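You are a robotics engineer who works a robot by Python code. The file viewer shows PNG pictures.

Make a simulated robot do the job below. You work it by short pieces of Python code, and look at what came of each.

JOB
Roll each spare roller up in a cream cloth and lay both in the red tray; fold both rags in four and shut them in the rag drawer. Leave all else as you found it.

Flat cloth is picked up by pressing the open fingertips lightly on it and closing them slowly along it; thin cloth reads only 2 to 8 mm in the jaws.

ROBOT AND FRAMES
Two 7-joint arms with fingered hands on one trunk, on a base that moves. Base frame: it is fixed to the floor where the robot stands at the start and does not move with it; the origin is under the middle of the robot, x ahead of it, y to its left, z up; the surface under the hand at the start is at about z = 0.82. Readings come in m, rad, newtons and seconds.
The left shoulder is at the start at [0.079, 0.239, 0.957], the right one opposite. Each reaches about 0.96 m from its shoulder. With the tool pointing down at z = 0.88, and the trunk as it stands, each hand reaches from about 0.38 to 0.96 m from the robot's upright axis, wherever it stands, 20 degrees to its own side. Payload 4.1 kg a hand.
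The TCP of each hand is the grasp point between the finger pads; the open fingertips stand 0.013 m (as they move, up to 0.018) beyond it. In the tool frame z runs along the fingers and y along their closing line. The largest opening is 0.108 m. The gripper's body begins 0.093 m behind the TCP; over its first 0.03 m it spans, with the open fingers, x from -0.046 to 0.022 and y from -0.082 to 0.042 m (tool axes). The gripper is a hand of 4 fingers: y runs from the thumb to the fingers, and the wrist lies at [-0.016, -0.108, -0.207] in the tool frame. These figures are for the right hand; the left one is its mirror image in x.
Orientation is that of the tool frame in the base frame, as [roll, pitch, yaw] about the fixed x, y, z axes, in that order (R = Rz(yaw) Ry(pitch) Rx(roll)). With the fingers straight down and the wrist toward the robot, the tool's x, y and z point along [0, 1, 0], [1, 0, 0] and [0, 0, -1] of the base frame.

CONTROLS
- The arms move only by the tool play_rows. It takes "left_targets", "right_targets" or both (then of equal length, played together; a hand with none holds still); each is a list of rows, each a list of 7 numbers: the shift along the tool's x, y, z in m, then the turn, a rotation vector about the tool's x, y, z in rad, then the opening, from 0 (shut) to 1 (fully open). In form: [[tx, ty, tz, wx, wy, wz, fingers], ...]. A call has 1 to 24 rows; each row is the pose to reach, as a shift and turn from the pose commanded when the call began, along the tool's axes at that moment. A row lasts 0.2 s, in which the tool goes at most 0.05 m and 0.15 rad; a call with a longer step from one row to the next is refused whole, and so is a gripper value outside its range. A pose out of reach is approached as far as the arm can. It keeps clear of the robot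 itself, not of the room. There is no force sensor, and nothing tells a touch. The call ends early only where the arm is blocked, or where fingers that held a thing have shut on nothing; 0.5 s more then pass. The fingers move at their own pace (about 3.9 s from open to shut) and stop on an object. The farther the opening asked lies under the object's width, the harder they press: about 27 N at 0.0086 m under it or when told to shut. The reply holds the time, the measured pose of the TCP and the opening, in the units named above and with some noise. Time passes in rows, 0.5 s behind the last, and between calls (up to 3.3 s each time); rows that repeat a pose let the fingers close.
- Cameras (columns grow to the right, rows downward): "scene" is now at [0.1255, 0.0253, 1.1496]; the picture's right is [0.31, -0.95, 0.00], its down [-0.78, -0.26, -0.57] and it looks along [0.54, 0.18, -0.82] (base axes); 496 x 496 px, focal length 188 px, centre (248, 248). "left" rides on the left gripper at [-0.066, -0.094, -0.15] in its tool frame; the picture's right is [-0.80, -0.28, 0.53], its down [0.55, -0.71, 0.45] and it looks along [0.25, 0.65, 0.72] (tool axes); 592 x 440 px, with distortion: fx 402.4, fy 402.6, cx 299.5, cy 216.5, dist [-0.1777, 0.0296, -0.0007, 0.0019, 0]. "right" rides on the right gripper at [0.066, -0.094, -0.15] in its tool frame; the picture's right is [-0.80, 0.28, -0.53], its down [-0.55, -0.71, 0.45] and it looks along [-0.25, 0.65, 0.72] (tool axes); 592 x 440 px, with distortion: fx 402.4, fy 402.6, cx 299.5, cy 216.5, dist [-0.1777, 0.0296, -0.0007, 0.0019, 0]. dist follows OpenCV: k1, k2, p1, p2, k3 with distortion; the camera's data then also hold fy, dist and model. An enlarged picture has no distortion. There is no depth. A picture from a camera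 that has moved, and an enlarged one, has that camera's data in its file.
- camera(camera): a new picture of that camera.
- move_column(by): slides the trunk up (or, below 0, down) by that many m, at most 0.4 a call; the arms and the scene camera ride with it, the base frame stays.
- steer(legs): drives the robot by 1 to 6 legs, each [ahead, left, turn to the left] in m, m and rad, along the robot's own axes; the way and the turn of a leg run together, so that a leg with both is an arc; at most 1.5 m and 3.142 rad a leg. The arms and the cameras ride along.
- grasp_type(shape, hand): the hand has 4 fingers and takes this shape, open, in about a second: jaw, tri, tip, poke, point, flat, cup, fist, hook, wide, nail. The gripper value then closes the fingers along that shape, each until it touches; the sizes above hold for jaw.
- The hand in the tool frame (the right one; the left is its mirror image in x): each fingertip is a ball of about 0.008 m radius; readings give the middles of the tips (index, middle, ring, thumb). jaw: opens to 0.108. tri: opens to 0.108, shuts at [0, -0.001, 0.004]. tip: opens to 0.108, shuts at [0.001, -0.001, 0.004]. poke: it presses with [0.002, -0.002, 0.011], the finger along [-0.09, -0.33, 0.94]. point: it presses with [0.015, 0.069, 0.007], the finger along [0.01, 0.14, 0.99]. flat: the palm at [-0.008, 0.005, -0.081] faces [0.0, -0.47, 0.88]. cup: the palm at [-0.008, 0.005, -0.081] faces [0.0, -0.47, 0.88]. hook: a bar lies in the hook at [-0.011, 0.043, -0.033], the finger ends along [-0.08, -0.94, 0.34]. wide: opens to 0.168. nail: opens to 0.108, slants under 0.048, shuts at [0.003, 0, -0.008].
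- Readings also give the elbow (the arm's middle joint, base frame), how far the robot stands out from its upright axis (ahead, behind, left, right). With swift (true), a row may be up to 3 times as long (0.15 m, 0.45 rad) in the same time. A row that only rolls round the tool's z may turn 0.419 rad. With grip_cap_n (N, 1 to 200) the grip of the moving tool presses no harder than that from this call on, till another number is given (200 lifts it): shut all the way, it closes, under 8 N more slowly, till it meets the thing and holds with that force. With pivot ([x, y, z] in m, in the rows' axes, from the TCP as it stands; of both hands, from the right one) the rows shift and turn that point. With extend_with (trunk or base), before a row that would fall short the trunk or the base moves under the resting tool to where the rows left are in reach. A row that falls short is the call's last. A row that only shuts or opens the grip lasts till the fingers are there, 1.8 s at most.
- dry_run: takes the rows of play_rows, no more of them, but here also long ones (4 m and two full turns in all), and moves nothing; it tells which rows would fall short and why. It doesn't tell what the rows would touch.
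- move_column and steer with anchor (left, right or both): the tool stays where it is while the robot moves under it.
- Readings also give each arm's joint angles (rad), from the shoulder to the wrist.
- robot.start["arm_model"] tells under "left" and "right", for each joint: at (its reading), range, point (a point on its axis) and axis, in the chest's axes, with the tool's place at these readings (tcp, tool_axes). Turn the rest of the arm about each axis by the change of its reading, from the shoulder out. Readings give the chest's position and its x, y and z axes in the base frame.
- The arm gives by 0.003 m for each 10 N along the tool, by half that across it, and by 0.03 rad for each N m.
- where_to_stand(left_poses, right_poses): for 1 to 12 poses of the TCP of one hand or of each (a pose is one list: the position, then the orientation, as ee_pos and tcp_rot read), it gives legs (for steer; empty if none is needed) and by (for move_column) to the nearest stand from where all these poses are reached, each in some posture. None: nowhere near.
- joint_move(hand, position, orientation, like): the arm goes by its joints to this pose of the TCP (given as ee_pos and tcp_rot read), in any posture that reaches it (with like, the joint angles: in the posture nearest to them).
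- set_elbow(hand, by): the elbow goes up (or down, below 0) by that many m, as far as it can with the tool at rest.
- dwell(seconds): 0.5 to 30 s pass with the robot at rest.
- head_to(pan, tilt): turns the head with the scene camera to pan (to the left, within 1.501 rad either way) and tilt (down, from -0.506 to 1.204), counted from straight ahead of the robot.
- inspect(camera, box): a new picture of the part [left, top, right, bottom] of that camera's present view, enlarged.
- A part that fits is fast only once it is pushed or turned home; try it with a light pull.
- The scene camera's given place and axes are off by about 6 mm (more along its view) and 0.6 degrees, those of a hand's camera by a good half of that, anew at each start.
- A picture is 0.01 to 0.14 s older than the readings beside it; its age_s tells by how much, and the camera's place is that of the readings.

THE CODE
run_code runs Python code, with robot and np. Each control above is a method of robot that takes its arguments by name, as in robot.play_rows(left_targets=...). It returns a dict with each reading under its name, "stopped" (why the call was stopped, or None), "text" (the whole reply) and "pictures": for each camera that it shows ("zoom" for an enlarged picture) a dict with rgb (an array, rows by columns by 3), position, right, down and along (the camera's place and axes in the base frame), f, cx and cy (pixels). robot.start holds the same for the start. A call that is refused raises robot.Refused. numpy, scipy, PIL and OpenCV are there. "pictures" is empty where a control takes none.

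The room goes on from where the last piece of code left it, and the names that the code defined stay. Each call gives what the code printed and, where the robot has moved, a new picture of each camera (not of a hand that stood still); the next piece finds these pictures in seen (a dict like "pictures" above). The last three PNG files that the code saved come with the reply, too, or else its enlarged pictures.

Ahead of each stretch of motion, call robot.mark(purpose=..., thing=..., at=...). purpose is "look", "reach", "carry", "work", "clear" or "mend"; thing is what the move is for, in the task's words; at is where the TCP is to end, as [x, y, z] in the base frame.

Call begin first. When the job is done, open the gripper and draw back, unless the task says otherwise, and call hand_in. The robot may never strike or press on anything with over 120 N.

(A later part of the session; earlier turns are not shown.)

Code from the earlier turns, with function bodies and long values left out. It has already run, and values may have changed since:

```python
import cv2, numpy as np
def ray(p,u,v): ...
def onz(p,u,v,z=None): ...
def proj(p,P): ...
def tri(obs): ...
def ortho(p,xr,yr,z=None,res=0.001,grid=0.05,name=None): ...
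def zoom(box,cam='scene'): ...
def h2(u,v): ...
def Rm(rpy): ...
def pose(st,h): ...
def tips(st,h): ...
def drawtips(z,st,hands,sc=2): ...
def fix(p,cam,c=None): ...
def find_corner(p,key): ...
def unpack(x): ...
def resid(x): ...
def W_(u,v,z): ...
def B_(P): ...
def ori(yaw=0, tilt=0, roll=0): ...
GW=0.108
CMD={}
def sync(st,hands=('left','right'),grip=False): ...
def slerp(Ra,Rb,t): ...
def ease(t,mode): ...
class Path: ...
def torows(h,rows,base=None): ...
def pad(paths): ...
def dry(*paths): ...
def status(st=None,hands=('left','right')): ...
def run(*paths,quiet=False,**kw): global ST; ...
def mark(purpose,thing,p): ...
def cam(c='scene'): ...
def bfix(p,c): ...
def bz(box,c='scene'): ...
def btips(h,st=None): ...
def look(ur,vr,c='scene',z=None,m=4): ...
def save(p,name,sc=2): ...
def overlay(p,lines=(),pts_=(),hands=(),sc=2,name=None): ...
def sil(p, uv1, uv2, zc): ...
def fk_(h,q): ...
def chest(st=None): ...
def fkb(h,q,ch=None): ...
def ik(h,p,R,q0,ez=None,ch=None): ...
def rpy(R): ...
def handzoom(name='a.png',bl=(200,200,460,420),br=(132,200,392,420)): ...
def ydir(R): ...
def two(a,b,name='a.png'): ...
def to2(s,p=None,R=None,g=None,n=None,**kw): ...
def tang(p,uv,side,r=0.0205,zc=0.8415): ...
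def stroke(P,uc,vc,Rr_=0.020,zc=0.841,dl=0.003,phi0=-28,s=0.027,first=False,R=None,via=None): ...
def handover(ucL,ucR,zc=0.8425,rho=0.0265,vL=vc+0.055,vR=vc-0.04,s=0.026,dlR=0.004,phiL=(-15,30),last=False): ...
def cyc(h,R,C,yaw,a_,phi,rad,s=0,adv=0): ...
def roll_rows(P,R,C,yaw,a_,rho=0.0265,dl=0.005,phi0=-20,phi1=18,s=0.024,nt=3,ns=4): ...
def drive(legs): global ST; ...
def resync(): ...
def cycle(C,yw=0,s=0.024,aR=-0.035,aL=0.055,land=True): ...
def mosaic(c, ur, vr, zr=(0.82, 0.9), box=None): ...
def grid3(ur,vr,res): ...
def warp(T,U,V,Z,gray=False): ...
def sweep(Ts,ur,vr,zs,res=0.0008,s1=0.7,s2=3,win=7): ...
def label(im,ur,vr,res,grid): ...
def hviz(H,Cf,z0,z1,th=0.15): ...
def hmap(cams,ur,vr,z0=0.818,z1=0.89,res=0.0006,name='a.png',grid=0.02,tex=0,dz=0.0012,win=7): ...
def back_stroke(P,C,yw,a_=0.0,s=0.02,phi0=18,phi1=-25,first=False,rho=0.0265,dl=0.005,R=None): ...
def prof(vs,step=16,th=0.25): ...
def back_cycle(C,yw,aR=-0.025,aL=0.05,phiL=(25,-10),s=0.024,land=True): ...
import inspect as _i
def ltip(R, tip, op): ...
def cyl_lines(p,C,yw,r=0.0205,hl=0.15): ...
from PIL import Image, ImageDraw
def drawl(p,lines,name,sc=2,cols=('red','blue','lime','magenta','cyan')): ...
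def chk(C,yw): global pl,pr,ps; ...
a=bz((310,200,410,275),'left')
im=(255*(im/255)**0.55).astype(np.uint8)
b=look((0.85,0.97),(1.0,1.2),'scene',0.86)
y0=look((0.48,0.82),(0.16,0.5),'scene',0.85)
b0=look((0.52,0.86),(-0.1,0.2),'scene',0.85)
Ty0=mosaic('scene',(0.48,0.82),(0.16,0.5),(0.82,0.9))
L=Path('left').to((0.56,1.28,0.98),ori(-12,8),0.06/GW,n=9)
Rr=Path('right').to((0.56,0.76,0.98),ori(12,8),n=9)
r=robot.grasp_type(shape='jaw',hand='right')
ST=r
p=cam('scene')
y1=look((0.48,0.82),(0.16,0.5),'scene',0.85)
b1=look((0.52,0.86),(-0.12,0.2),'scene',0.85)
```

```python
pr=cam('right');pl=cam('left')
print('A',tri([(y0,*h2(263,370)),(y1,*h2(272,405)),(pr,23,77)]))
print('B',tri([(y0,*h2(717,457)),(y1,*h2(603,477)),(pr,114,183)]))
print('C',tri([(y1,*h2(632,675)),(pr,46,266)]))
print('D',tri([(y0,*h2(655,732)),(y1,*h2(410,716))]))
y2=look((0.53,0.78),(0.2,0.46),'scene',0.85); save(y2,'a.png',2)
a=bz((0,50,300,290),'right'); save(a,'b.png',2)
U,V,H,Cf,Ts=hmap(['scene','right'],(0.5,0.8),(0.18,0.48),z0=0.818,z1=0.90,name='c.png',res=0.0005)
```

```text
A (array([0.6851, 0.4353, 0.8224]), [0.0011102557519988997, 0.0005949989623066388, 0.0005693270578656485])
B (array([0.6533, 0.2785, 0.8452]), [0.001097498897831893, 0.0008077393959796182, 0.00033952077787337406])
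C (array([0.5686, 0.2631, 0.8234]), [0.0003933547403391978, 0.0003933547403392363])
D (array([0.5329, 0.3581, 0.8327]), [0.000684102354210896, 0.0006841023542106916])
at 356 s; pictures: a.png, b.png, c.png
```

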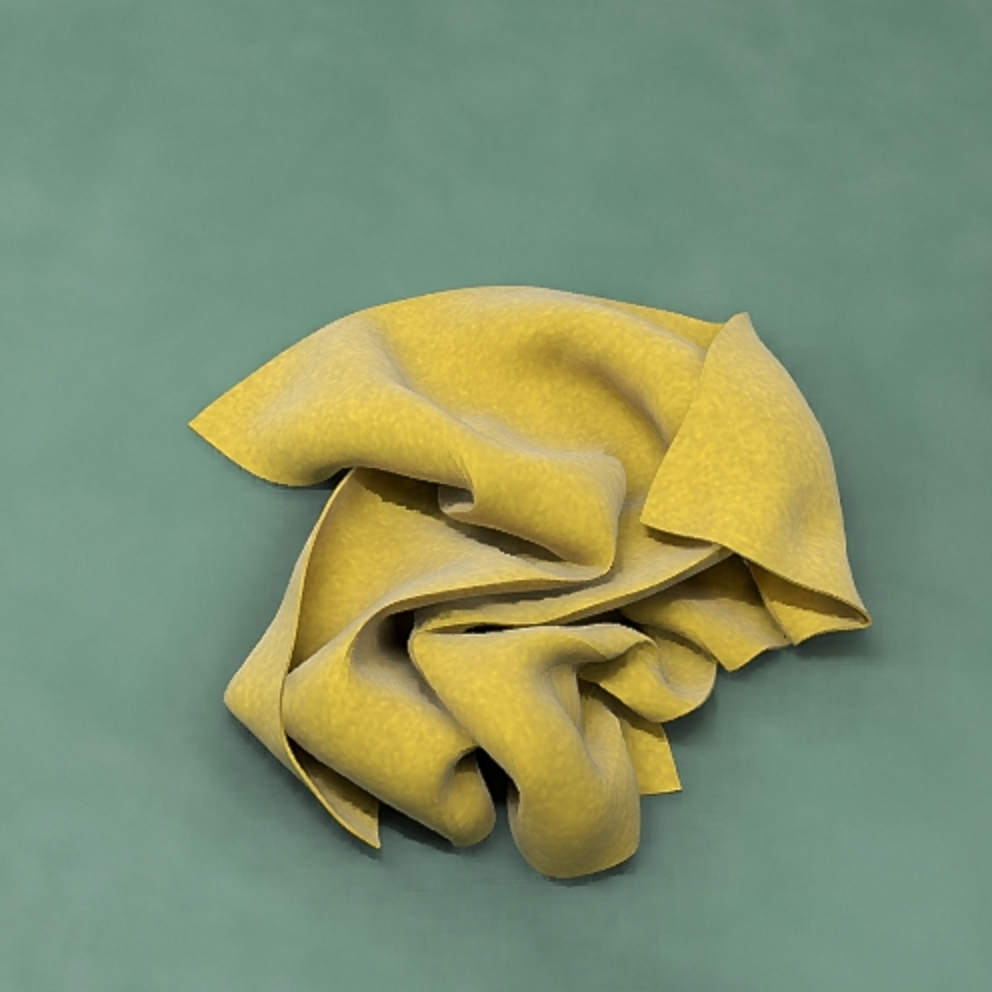

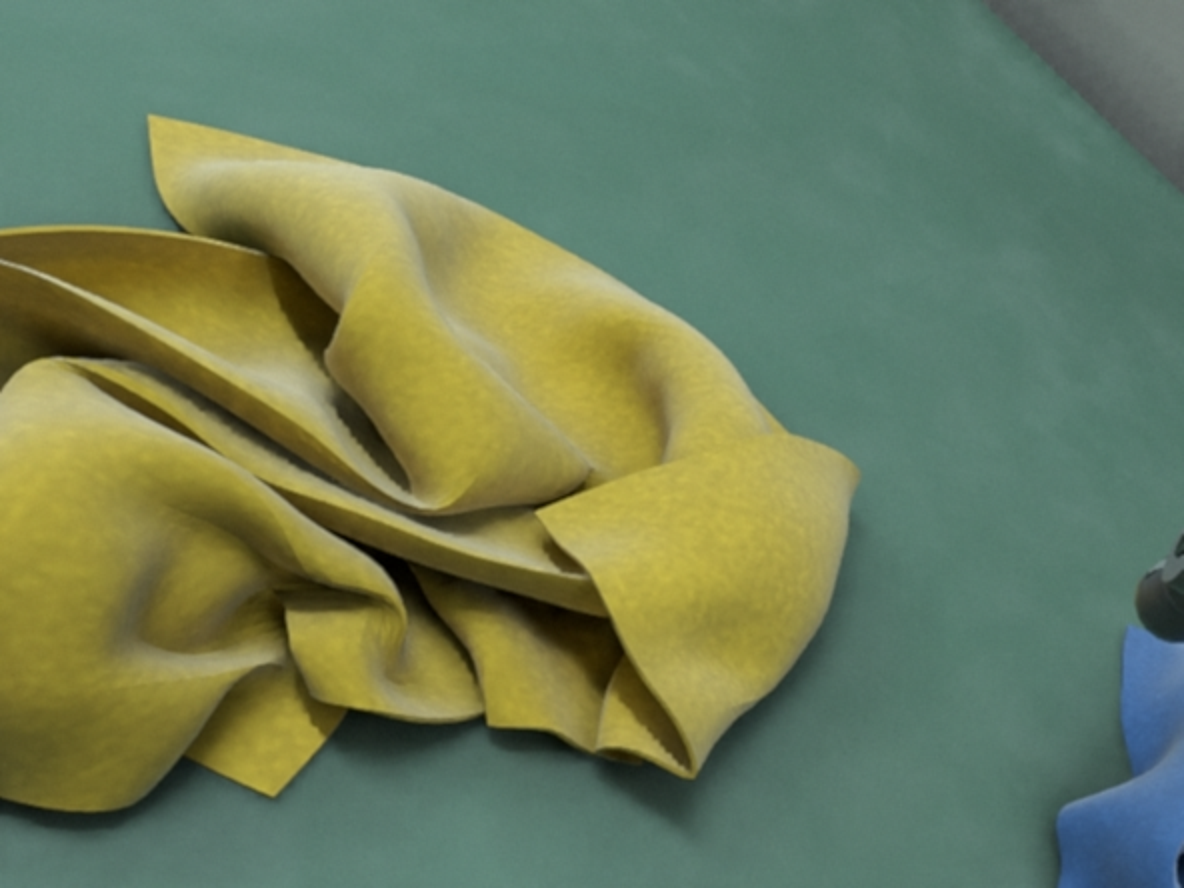

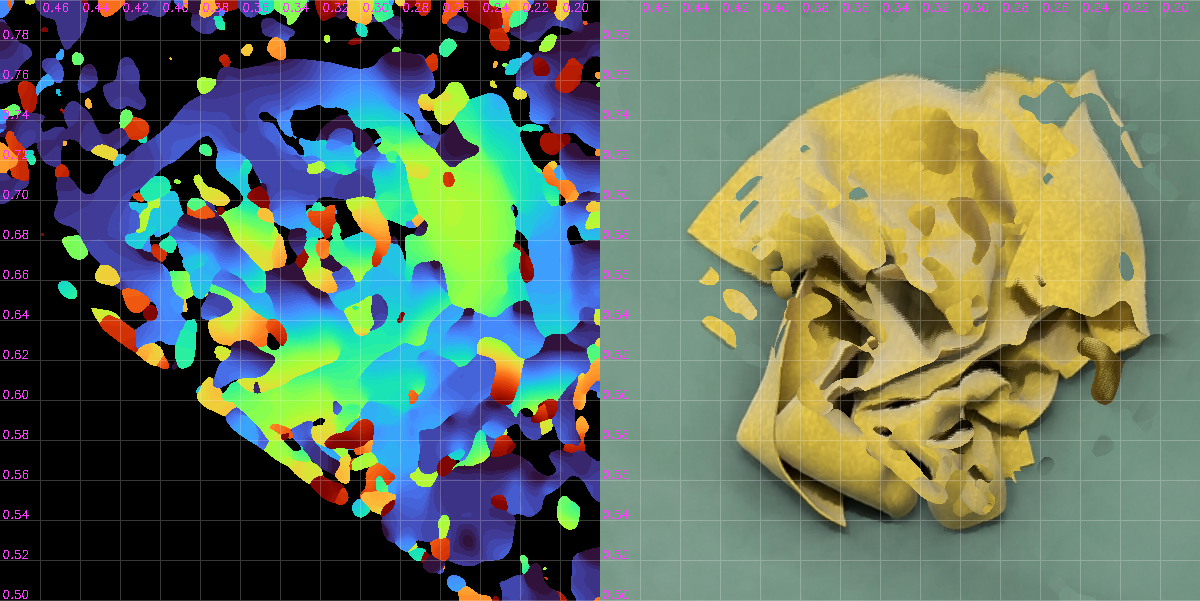

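```python
zr=a
def ray(p,u,v):
    P0=np.array(onz(p,u,v,0.82))[:3]; o=np.array(p['position']); 
    if len(P0)==2: P0=np.r_[P0,0.82]
    d=P0-o; return o,d/np.linalg.norm(d)
def dens(pts,step=1.0):
    pts=np.array(pts,float); out=[pts[0]]
    for a_,b_ in zip(pts[:-1],pts[1:]):
        k=max(1,int(np.linalg.norm(b_-a_)/step))
        out+= [a_+(b_-a_)*t for t in np.linspace(0,1,k+1)[1:]]
    return np.array(out)
def curve3(p1,pts1,p2,pts2):
    D=dens(pts2); R2=[ray(p2,*h2(*q)) for q in D]; res=[]
    for q in pts1:
        o1,d1=ray(p1,*h2(*q)); best=None
        for o2,d2 in R2:
            nn=np.cross(d1,d2); e=abs((o2-o1)@nn)/np.linalg.norm(nn)
            if best is None or e<best[0]:
                t=np.linalg.lstsq(np.c_[d1,-d2],o2-o1,rcond=None)[0]
                best=(e,(o1+d1*t[0]+o2+d2*t[1])/2)
        res.append(best[1]); print(q,np.round(best[1],4),round(best[0]*1e3,1))
    return np.array(res)
print('e2'); e2=curve3(y2,[(641,523),(665,531),(690,537),(728,545),(750,560),(800,585),(870,622)],zr,[(537,511),(565,548),(595,578),(608,620),(625,655),(660,705),(695,777)])
print('e1'); e1=curve3(y2,[(641,523),(650,490),(668,445),(690,400),(707,350)],zr,[(537,511),(590,487),(665,460),(720,446),(782,432)])
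print('ridge under'); e3=curve3(y2,[(560,602),(620,590),(680,565),(722,546)],zr,[(250,470),(350,510),(470,548),(590,575)])
Ts3=[Ts[0],Ts[1],Ty0]
out=sweep(Ts3,(0.5,0.8),(0.18,0.48),np.arange(0.818,0.89,0.0012),res=0.0006)
print(type(out),len(out),[np.shape(o) for o in out])
```

```text
e2
Traceback (most recent call last):
  File "code108", line 3, in ray
    P0=np.array(onz(p,u,v,0.82))[:3]; o=np.array(p['position']);
                ~~~^^^^^^^^^^^^
  File "code2", line 18, in onz
    o,d=ray(p,u,v); return o+d*(z-o[2])/d[2]
        ~~~^^^^^^^
  File "code108", line 3, in ray
    P0=np.array(onz(p,u,v,0.82))[:3]; o=np.array(p['position']);
                ~~~^^^^^^^^^^^^
  File "code2", line 18, in onz
    o,d=ray(p,u,v); return o+d*(z-o[2])/d[2]
        ~~~^^^^^^^
RecursionError: maximum recursion depth exceeded
at 356 s; pictures: none, as the robot has not moved
```

```python
import cv2
print([k for k in pr if k!='rgb'],[k for k in y2 if k!='rgb'])
def ray(p,u,v):
    f=p['f']; fy=p.get('fy',f) or f
    if p.get('dist') is not None and np.any(np.array(p['dist'])!=0):
        K=np.array([[f,0,p['cx']],[0,fy,p['cy']],[0,0,1.]])
        x,y=cv2.undistortPointsIter(np.array([[[u,v]]],float),K,np.array(p['dist'],float),None,None,(cv2.TERM_CRITERIA_COUNT|cv2.TERM_CRITERIA_EPS,50,1e-9))[0,0]
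    else:
        x,y=(u-p['cx'])/f,(v-p['cy'])/fy
    d=np.array(p['along'])+x*np.array(p['right'])+y*np.array(p['down'])
    return np.array(p['position'],float),d/np.linalg.norm(d)
for p_,q in ((pr,(23,77)),(pr,(500,400)),(y2,(100,300))):
    P=onz(p_,*q,0.83); print(q,proj(p_,np.array([P])))
print('A',tri([(y0,*h2(263,370)),(y1,*h2(272,405)),(pr,23,77)]))
print('e2'); e2=curve3(y2,[(641,523),(665,531),(690,537),(728,545),(750,560),(800,585),(870,622)],zr,[(537,511),(565,548),(595,578),(608,620),(625,655),(660,705),(695,777)])
print('e1'); e1=curve3(y2,[(641,523),(650,490),(668,445),(690,400),(707,350)],zr,[(537,511),(590,487),(665,460),(720,446),(782,432)])
print('ridge under'); e3=curve3(y2,[(560,602),(620,590),(680,565),(722,546)],zr,[(250,470),(350,510),(470,548),(590,575)])
Ts3=[Ts[0],Ts[1],Ty0]
out=sweep(Ts3,(0.5,0.8),(0.18,0.48),np.arange(0.818,0.89,0.0012),res=0.0006)
print(type(out),len(out),[np.shape(o) for o in out])
```

```text
['position', 'right', 'down', 'along', 'f', 'cx', 'cy', 'fy', 'dist', 'model', 'age_s'] ['position', 'right', 'down', 'along', 'f', 'cx', 'cy', 'age_s']
(23, 77) [[23. 77.]]
(500, 400) [[500. 400.]]
(100, 300) [[100. 300.]]
A (array([0.6851, 0.4353, 0.8224]), [0.0011102557519988997, 0.0005949989623066373, 0.0005693270578656485])
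e2
(641, 523) [0.6883 0.2679 0.7875] 0.0
(665, 531) [0.6748 0.2628 0.8059] 0.0
(690, 537) [0.6485 0.2623 0.8464] 0.0
(728, 545) [0.6396 0.2525 0.8582] 0.7
(750, 560) [0.6329 0.2464 0.8623] 0.0
(800, 585) [0.6194 0.2336 0.8732] 0.0
(870, 622) [0.623  0.2058 0.8496] 0.0
e1
(641, 523) [0.652  0.2785 0.8461] 0.2
(650, 490) [0.6633 0.2759 0.8493] 0.1
(668, 445) [0.6787 0.2705 0.8548] 0.1
(690, 400) [0.6947 0.2637 0.86  ] 0.1
(707, 350) [0.7169 0.2571 0.8598] 0.0
ridge under
(560, 602) [0.6216 0.3044 0.8399] 0.0
(620, 590) [0.623  0.2863 0.8501] 0.0
(680, 565) [0.6331 0.2673 0.8534] 0.0
(722, 546) [0.6399 0.2541 0.857 ] 0.3
<class 'tuple'> 4 [(501, 500), (501, 500), (501, 500), (501, 500)]
at 356 s; pictures: none, as the robot has not moved
```

```python
print('e2'); e2=curve3(zr,[(537,511),(565,548),(595,578),(608,620),(625,655),(660,705),(695,777)],y0,[(717,457),(730,463),(760,470),(820,479),(870,500),(915,522),(950,540)])
U,V,H,Cf=out
import matplotlib
```

```text
e2
(537, 511) [0.6335 0.2692 0.8705] 0.0
(565, 548) [0.634  0.2599 0.8663] 0.0
(595, 578) [0.6382 0.2521 0.8596] 0.0
(608, 620) [0.6302 0.2416 0.8615] 0.0
(625, 655) [0.6273 0.2331 0.8596] 0.0
(660, 705) [0.6277 0.2201 0.853 ] 0.1
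(695, 777) [0.6272 0.203  0.8435] 3.0
Traceback (most recent call last):
  File "code110", line 3, in <module>
    import matplotlib
ModuleNotFoundError: No module named 'matplotlib'
at 356 s; pictures: none, as the robot has not moved
```

```python
U,V,H,Cf=out
def grid(us,vs,th=0.2):
    print('      '+' '.join('%5.3f'%v for v in vs))
    for u in us:
        row=[]
        for v in vs:
            m=(abs(U-u)<0.002)&(abs(V-v)<0.002)
            row.append('%5.0f'%((np.median(H[m])-0.821)*1e3) if np.median(Cf[m])>th else '    .')
        print('%5.3f '%u+' '.join(row))
grid(np.arange(0.74,0.595,-0.01),np.arange(0.30,0.195,-0.01))
grid(np.arange(0.75,0.635,-0.01),np.arange(0.44,0.345,-0.01))
hv=np.clip((H-0.818)/0.06,0,1); col=cv2.applyColorMap((hv*255).astype(np.uint8),cv2.COLORMAP_TURBO)[:,:,::-1].copy(); col[Cf<0.2]=0
Image.fromarray(col).resize((1000,1002),Image.NEAREST).save('a.png')
print(U[0,0],U[-1,0],V[0,0],V[0,-1])
```

```text
0.300 0.290 0.280 0.270 0.260 0.250 0.240 0.230 0.220 0.210 0.200
0.740     .     .     .     .     .     .     .     .     .     .     .
0.730     .     .     .     .     .     .     .     .     .     .     .
0.720     .     .    41    40     .     .     .    29     .     .     .
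0.710     .    20     .     .     .     .     .     .     .     .     .
0.700     .     .    29     .     .     .     .     .     .     .     .
0.690     .     .     .     .     .     .     .     .     .     .     .
0.680    21    22     .     .     .     .     .     .     .     .     .
0.670    29     .     .     .     .     .     .     .     .     .     .
0.660     .     .     .     .     .     .     .     .     .     .     .
0.650     .     .     .    21     .     .     .     .     .     .     .
0.640     .     .     .    29     .    40    10     .     .     .     .
0.630    27    28     .    33    17    40    38    37    14    14    -3
0.620    27    23    23    23    22     .     9    39    14     2     3
0.610    26    25    28    29     .     8     8     .     .     .    20
0.600     .    25    23    64     .     .     .     .     .     .     .
      0.440 0.430 0.420 0.410 0.400 0.390 0.380 0.370 0.360 0.350
0.750     .     .     .     .     .     .     .     1     1     .
0.740     .     .     .     .     .     3     2     .     .     .
0.730     .     .     .     .     3     3     .     .     .     .
0.720     .     .     .     2     2     .     .     .     .     .
0.710     .     .     2     2     .     .     .     .     .     .
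0.700     .     2     2     .     .     .     .     .     .     .
0.690     .     2     .     .     .     .     .     .     .     .
0.680     .     4     .     .     .     .     .     .    44    44
0.670     .     .     4     5     .     .     .     8     .    47
0.660     .     .     .     7     .     .     .     8     7     7
0.650     .     .     .     .     .     .     .     .    41    11
0.640     .     .     .     .     .     .     .     .     .     .
0.8 0.4999999999999776 0.48 0.18060000000000526
at 356 s; pictures: a.png
```

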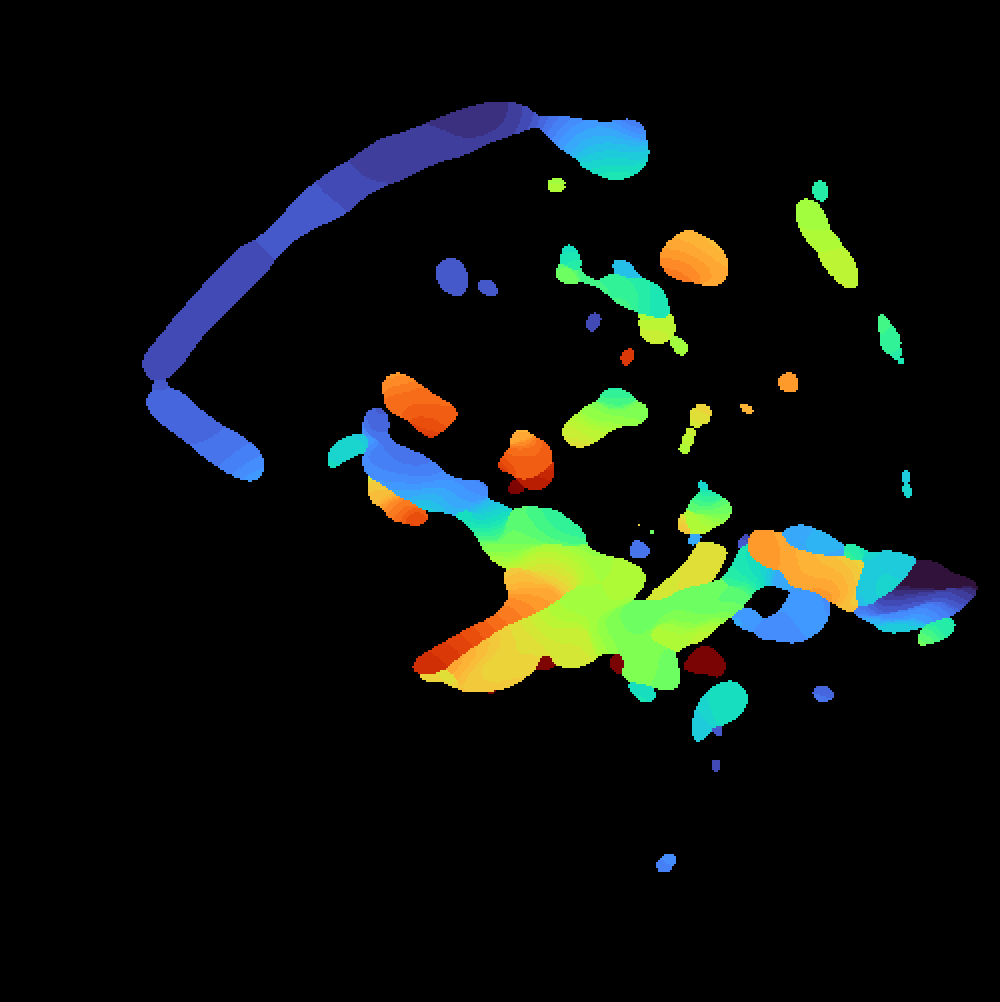

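```python
A=np.array([0.6851,0.4353,0.822])
RA=ori(3,2)
pA=np.array([0.6895,0.4055,0.8285])
def tips_at(h,p,R,op):
    s=1 if h=='right' else -1
    k=op/0.108
    T=np.array([[0.009*s,op/2+0.008,0.0045],[-0.01*s,op/2+0.0085,0.004],[-0.028*s,op/2+0.008,0],[(0.001-0.008*k)*s,-op/2-0.008,0.003]])
    return np.asarray(p)+T@R.T
def circ(c,r=0.008):
    t=np.linspace(0,2*np.pi,25); return np.c_[c[0]+r*np.cos(t),c[1]+r*np.sin(t),np.full(25,c[2])]
T=tips_at('left',pA,RA,0.028); T[:,2]=0.823
z=look((0.63,0.76),(0.34,0.47),'scene',0.83)
drawl(z,[circ(t) for t in T],'a.png')
L=Path('left').to(pA+[0,0,0.045],RA,0.028/GW).to(pA,RA)
r=dry(L)
for yaw,tilt in ((-60,30),(-70,50),(-30,50),(0,50)):
    L2=Path('left').to(pA+[0,0,0.045],RA,0.028/GW).to((0.68,0.50,1.33),ori(yaw,tilt))
    print(yaw,tilt); r=dry(L2)
```

```text
12 rows; every row is in reach
left fingertips at the last pose, as now bent (base frame): [[0.75, 0.354, 0.826], [0.751, 0.372, 0.826], [0.751, 0.39, 0.83], [0.676, 0.368, 0.825]]
-60 30
26 rows; every row is in reach
left fingertips at the last pose, as now bent (base frame): [[0.716, 0.424, 1.346], [0.733, 0.432, 1.346], [0.748, 0.441, 1.349], [0.699, 0.488, 1.309]]
-70 50
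26 rows; every row is in reach
left fingertips at the last pose, as now bent (base frame): [[0.708, 0.431, 1.356], [0.726, 0.435, 1.357], [0.742, 0.443, 1.36], [0.707, 0.48, 1.3]]
-30 50
26 rows; every row is in reach
left fingertips at the last pose, as now bent (base frame): [[0.727, 0.437, 1.356], [0.737, 0.451, 1.357], [0.745, 0.468, 1.36], [0.694, 0.474, 1.3]]
0 50
26 rows; every row is in reach
left fingertips at the last pose, as now bent (base frame): [[0.736, 0.448, 1.356], [0.737, 0.466, 1.357], [0.735, 0.484, 1.36], [0.688, 0.464, 1.3]]
at 356 s; pictures: scene, a.png
```

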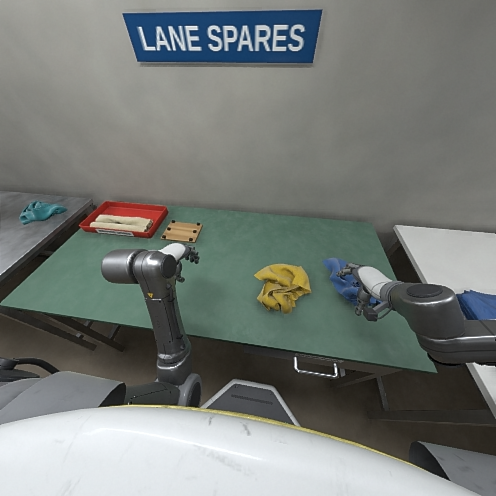

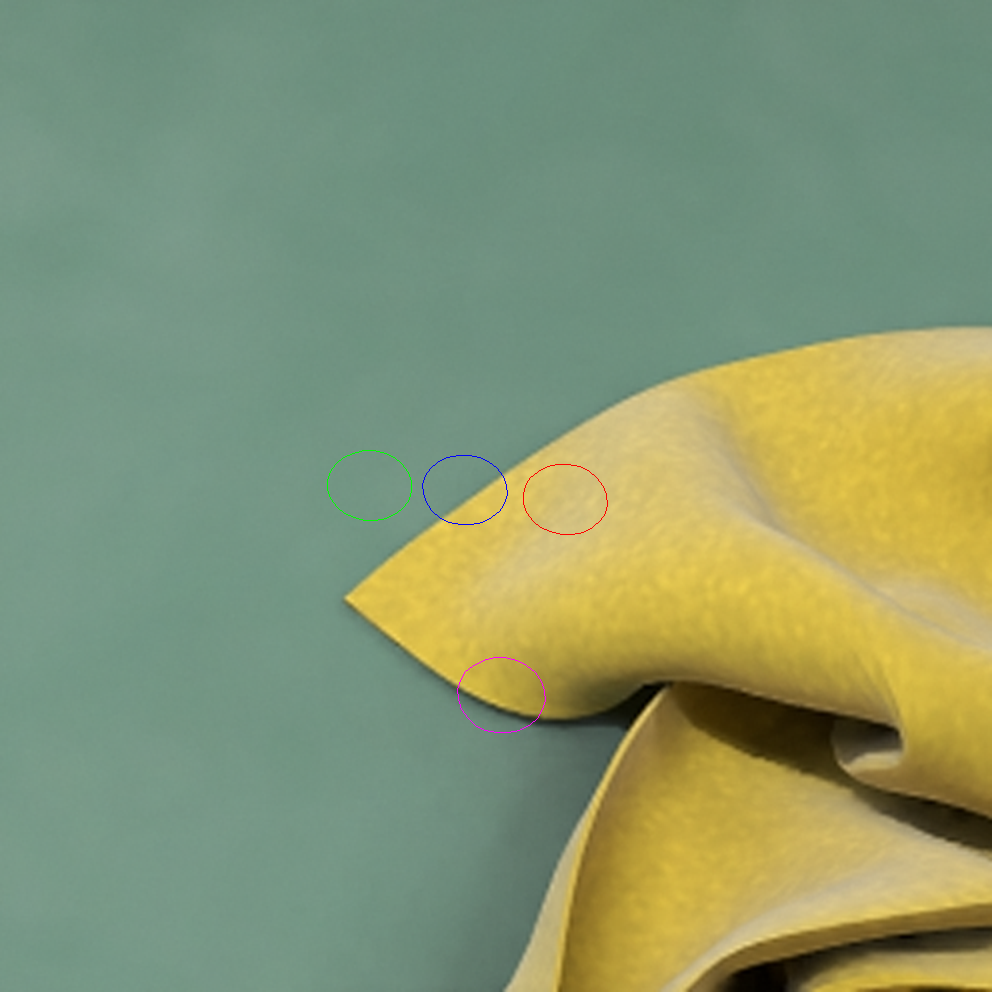

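```python
pA=np.array([0.692,0.404,0.8290])
mark('reach','yellow rag: far-left corner',pA)
L=Path('left').to(pA+[0,0,0.05],RA,0.029/GW,via=[(0.65,0.47,0.945)],n=11,e='in').to(pA,RA,n=5,e='out')
run(L)
print(btips('left'))
pl=cam('left');pr=cam('right')
a=bz((180,170,460,380),'left'); save(a,'a.png',2)
b=bz((0,0,220,165),'right'); save(b,'b.png',2)
```

```text
NOTE: ["left joints allow a turn about the tool's z of: [4.363, -0.873]"]
t 359.7 chest z 1.296
left at [0.691  0.4045 0.8338] err mm [-1.   0.5  4.8] rot [0.002 0.003 0.002] w 0.0269 q [0.435, 0.202, -0.904, 1.717, -0.136, -1.48, 1.101] elbow [0.36 0.67 0.96]
[[0.7135 0.3984 0.8291]
 [0.7134 0.4154 0.8307]
 [0.7125 0.4325 0.8344]
 [0.6691 0.4041 0.8296]]
at 360 s; pictures: scene, left, a.png, b.png
```

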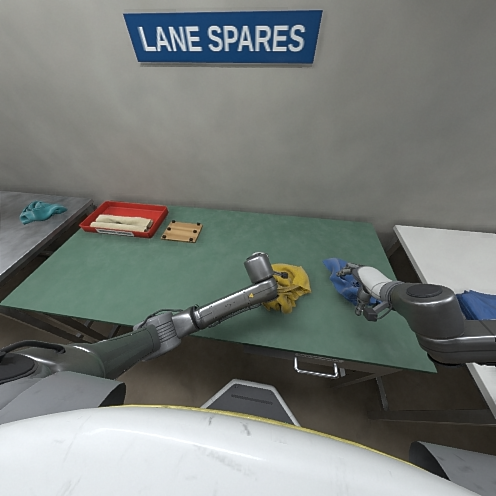

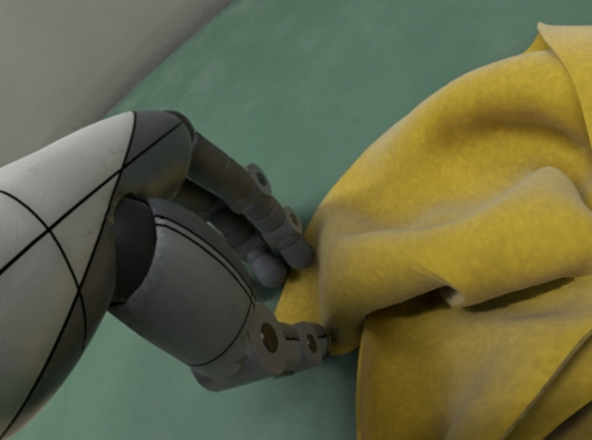

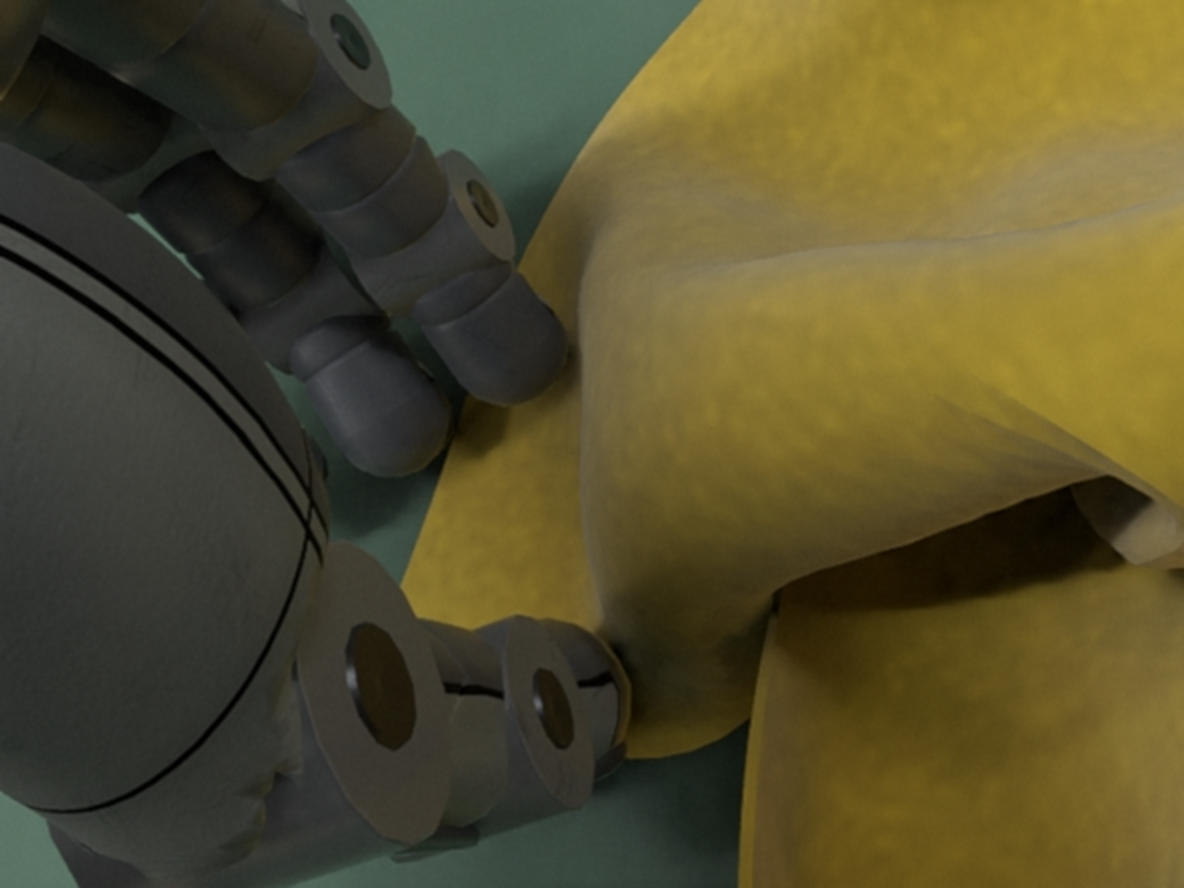

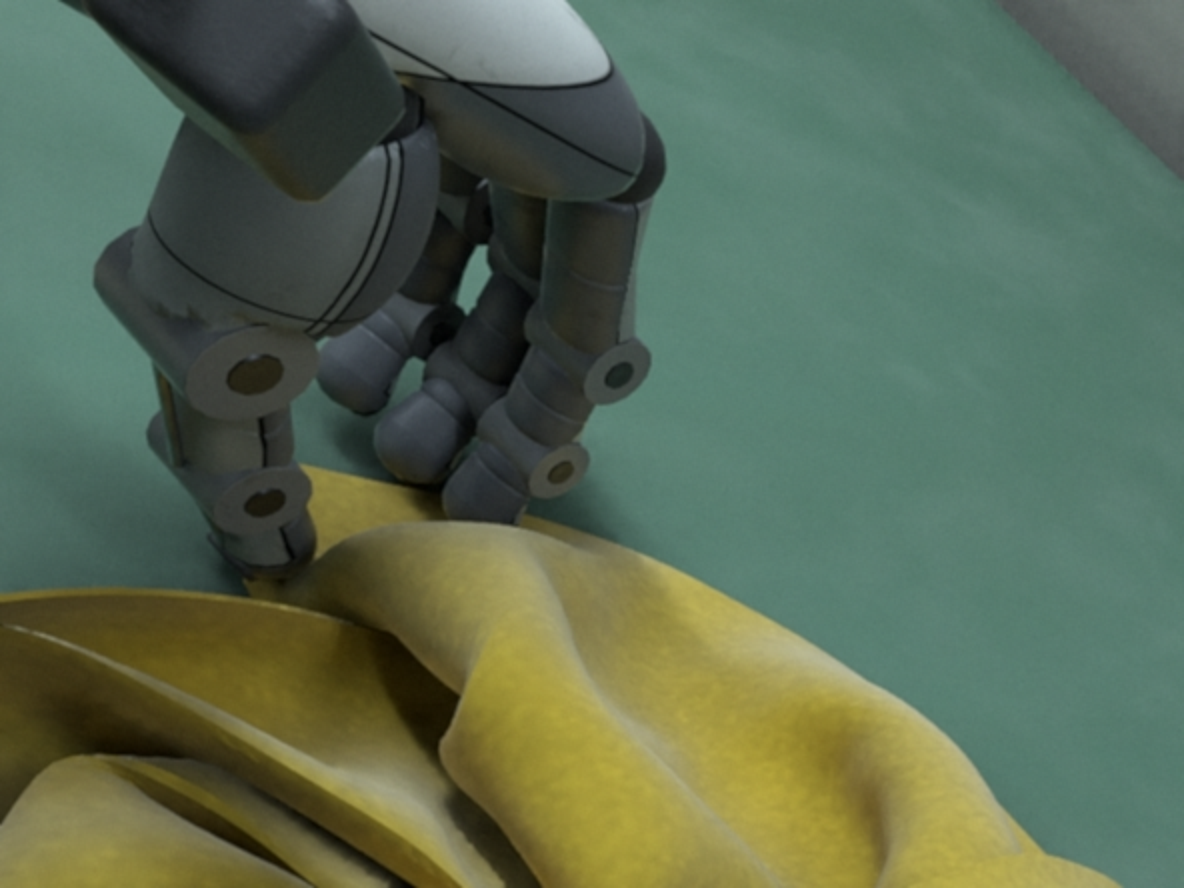

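```python
L=Path('left').to(pA+[0,0,0.0005],RA,0.0,n=10,e='lin').hold(3)
run(L,grip_cap_n=16)
print(btips('left'))
a=bz((180,170,460,380),'left'); save(a,'a.png',2)
b=bz((0,0,220,165),'right'); save(b,'b.png',2)
```

```text
NOTE: ["left joints allow a turn about the tool's z of: [4.363, -0.873]"]
t 363.3 chest z 1.2958
left at [0.6919 0.4045 0.8322] err mm [-0.1  0.5  2.7] rot [-0.002 -0.002  0.004] w 0.0075 q [0.429, 0.204, -0.908, 1.716, -0.145, -1.471, 1.108] elbow [0.36 0.67 0.96]
[[0.7023 0.3957 0.8293]
 [0.6974 0.415  0.8316]
 [0.6979 0.4322 0.8318]
 [0.6884 0.4022 0.8305]]
at 363 s; pictures: scene, left, a.png, b.png
```

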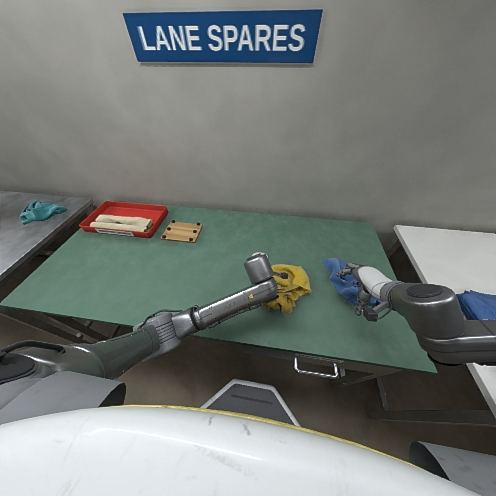

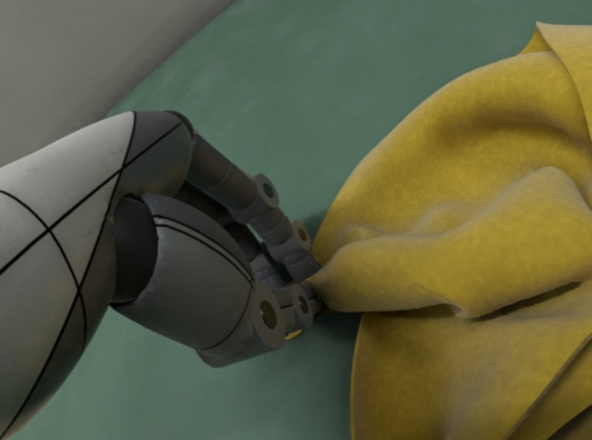

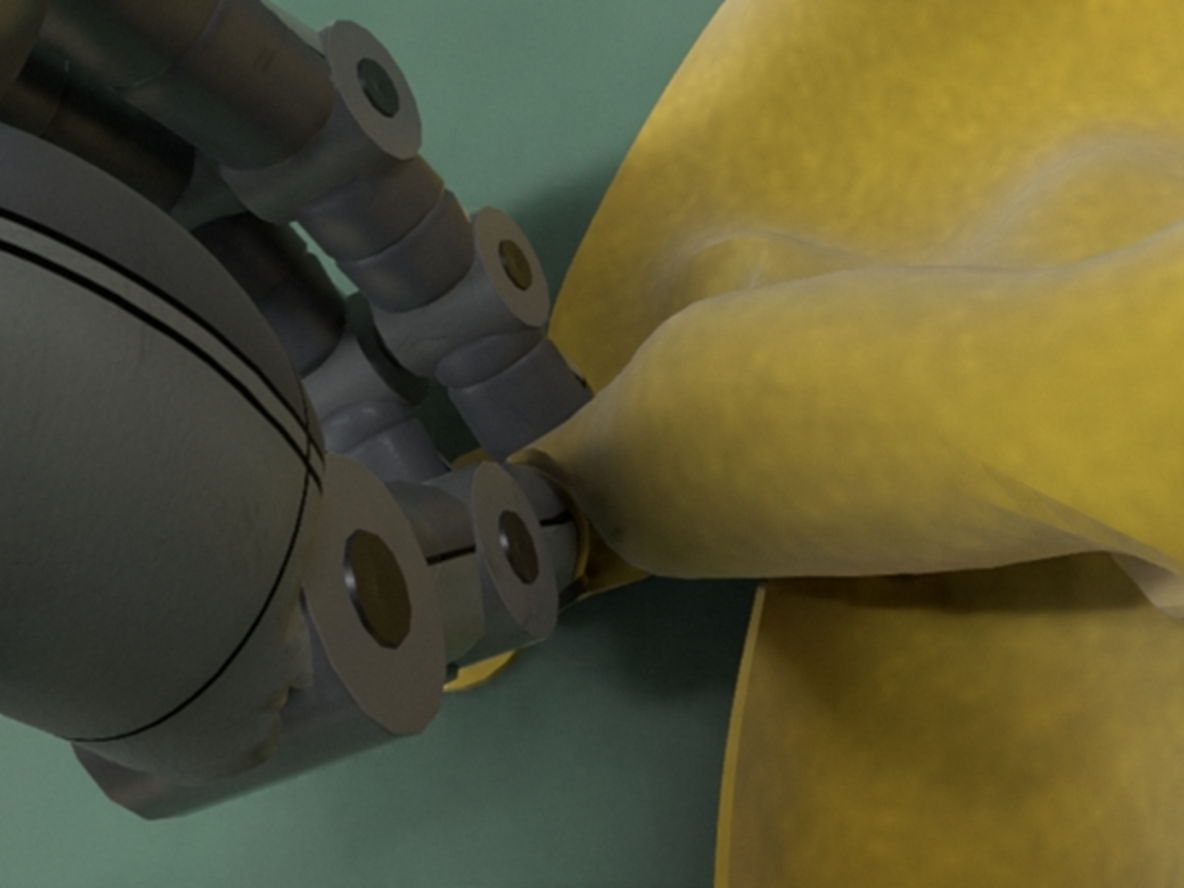

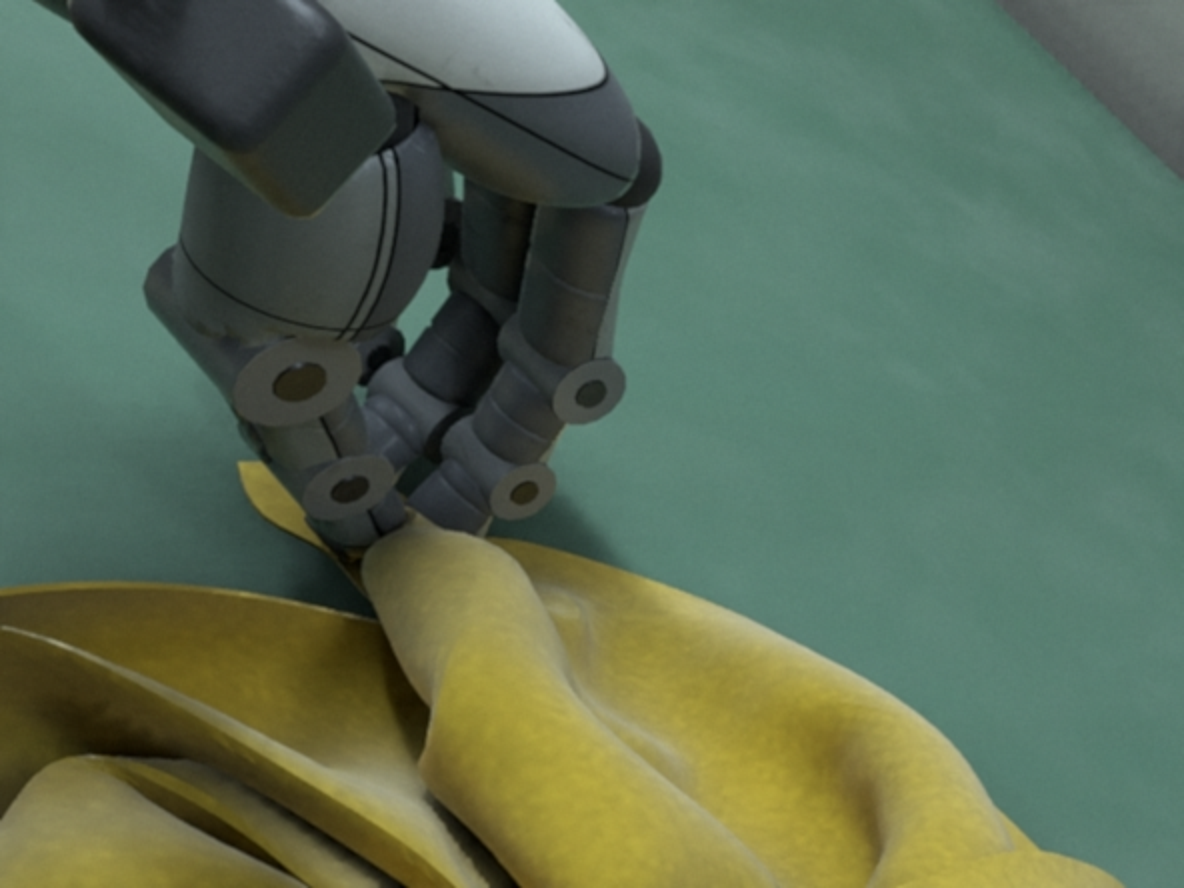

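```python
mark('work','yellow rag: lift it to open it out',(0.68,0.46,1.33))
L=Path('left').to((0.68,0.46,1.33),ori(-35,30),via=[(0.692,0.40,0.90),(0.685,0.42,1.1)],n=18)
run(L)
p=cam('scene'); 
def lookbox(P,c='scene',m=4):
    p=cam(c); uv=proj(p,np.array(P)); h,w=p['rgb'].shape[:2]
    lo=uv.min(0)-m; hi=uv.max(0)+m; cx=(lo+hi)/2; s=max((hi-lo)[0]/w,(hi-lo)[1]/h); hw=np.array([w,h])*min(s,1)/2
    cx=np.clip(cx,hw,np.array([w,h])-hw)
    return bz(tuple(int(round(x)) for x in (*(cx-hw),*(cx+hw))),c)
s1=lookbox([(0.66,0.6,1.36),(0.66,0.28,0.80)]); save(s1,'a.png',2)
pl=cam('left');pr=cam('right')
two(pl,pr,'b.png')
```

```text
NOTE: ["left joints allow a turn about the tool's z of: [4.014, -1.745]"]
t 367.4 chest z 1.296
left at [0.6804 0.4613 1.3312] err mm [0.4 1.3 1.2] rot [-0.001  0.001  0.001] w 0.0017 q [0.988, 0.49, -0.232, 2.419, 0.752, -1.773, 0.646] elbow [0.53 0.74 1.15]
at 368 s; pictures: scene, left, a.png, b.png
```

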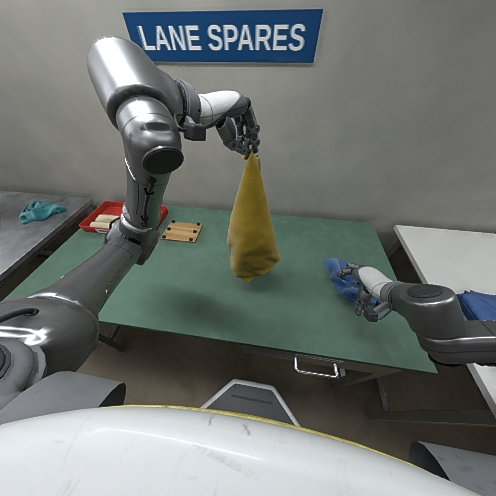

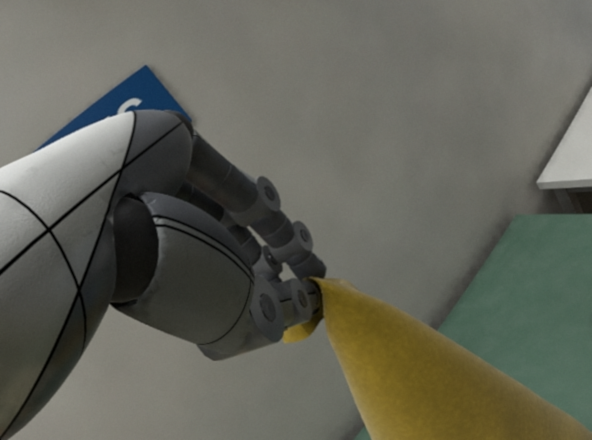

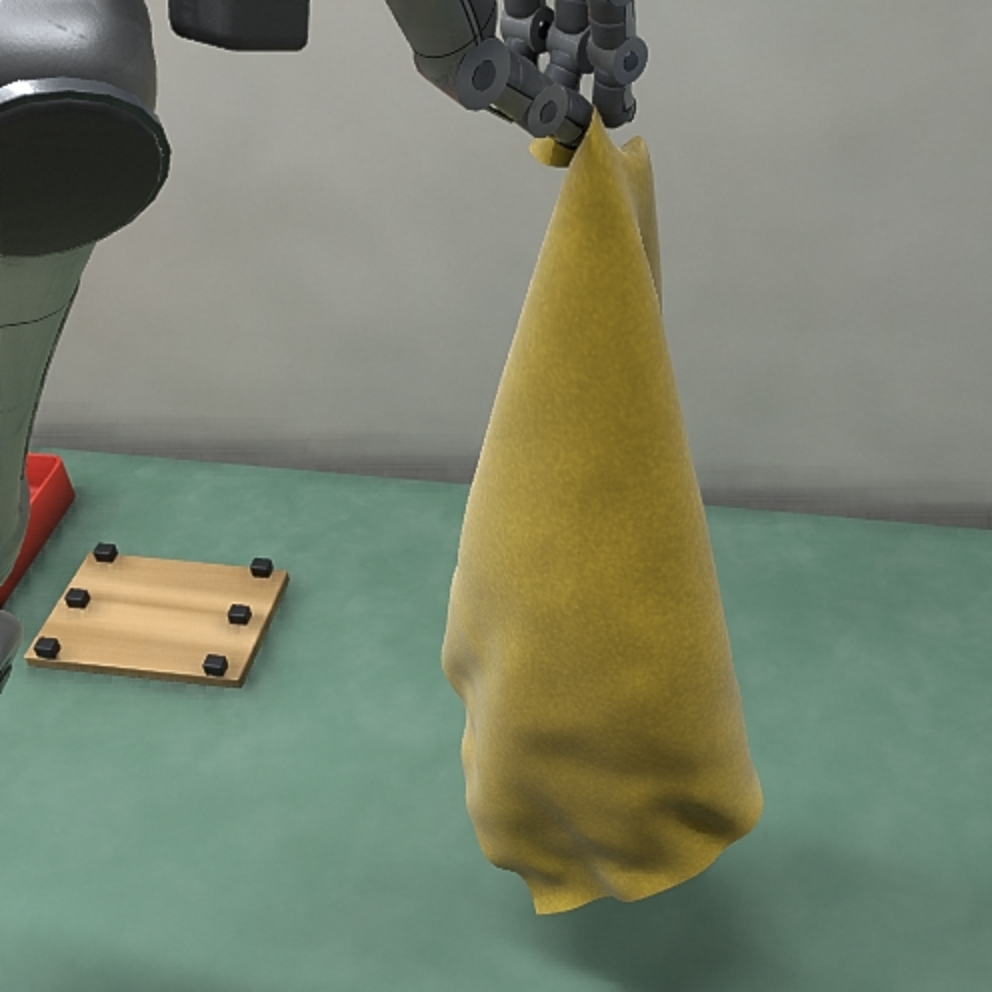

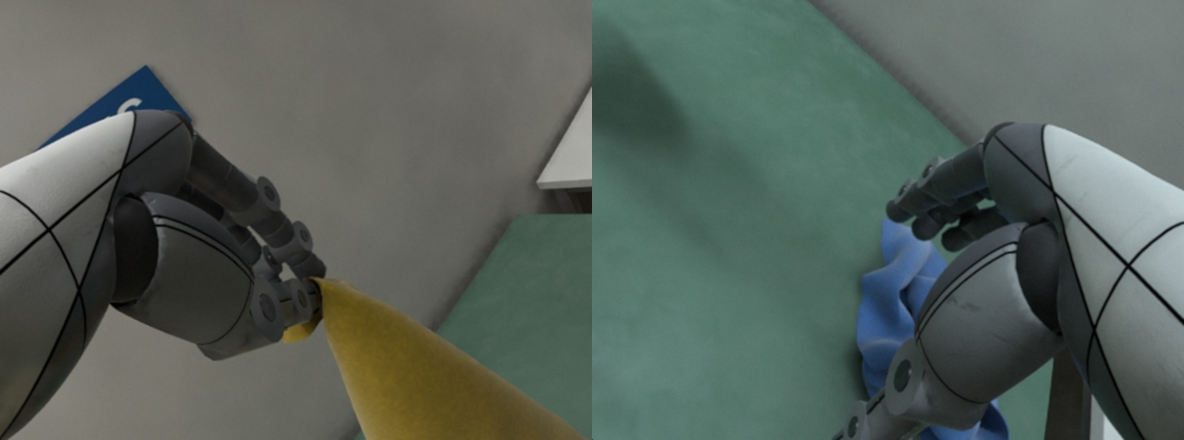

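```python
def Ryz(y,z):
    z=np.array(z,float); z/=np.linalg.norm(z); y=np.array(y,float); y=y-z*(y@z); y/=np.linalg.norm(y)
    return np.c_[np.cross(y,z),y,z]
def shake(h,az,el=0,tw=0):
    # fingers point along azimuth az (deg, from +u to +v), el below horizontal; index finger up; tw: twist about z
    a,e=np.radians(az),np.radians(el)
    z=np.array([np.cos(a)*np.cos(e),np.sin(a)*np.cos(e),-np.sin(e)])
    y=np.array([np.sin(a),-np.cos(a),0])*(1 if h=='right' else -1)
    from scipy.spatial.transform import Rotation as Ro
    return Ryz(y,z)@Ro.from_euler('z',tw,degrees=True).as_matrix()
for yl in (-110,-130):
    L=Path('left').to((0.66,0.50,1.33),ori(yl,10))
    Rr=Path('right').to((0.64,0.22,1.03),shake('right',90,25),0.05/GW)
    r=dry(L,Rr)
    print(r['text'][:0])
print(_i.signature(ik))
```

```text
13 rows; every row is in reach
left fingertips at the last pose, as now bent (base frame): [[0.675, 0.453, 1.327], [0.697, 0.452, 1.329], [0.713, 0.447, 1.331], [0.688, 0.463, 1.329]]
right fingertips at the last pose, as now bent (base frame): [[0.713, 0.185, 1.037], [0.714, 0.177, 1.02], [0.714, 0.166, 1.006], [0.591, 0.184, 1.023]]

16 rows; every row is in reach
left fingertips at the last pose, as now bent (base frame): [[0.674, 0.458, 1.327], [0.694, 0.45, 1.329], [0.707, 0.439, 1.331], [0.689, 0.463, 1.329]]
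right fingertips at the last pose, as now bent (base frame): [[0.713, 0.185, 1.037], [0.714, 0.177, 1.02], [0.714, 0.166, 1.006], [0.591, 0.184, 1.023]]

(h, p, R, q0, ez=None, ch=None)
at 372 s; pictures: scene
```

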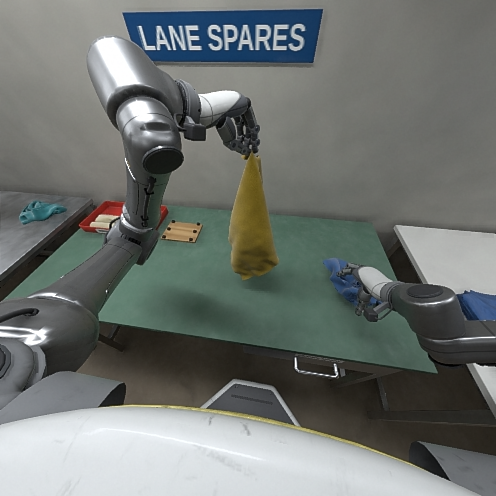

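```python
mark('reach','yellow rag: second corner',(0.66,0.24,1.02))
L=Path('left').to((0.66,0.50,1.33),ori(-120,10),n=16)
Rr=Path('right').to((0.66,0.24,1.02),shake('right',88,25),0.05/GW,n=16)
run(L,Rr)
r=robot.dwell(seconds=1.5)
s1=lookbox([(0.66,0.62,1.25),(0.66,0.30,0.85)]); save(s1,'a.png',2)
pl=cam('left');pr=cam('right')
save(pr,'b.png',2)
```

```text
NOTE: ["left joints allow a turn about the tool's z of: [1.745, -4.363]", "right joints allow a turn about the tool's z of: [2.967, -6.283]"]
t 375.9 chest z 1.2944
left at [0.6608 0.5013 1.3305] err mm [0.8 1.3 0.5] rot [-0.001 -0.002  0.002] w 0.0017 q [1.318, 0.78, -0.36, 1.628, 2.231, -1.827, -0.653] elbow [0.54 0.8  1.3 ]
right at [0.6601 0.2405 1.0209] err mm [0.1 0.5 0.9] rot [-0.002 -0.002  0.001] w 0.0517 q [0.435, 1.18, -1.005, 2.025, -0.279, -0.08, 2.595] elbow [ 0.31 -0.18  1.16]
at 378 s; pictures: scene, right, left, a.png, b.png
```

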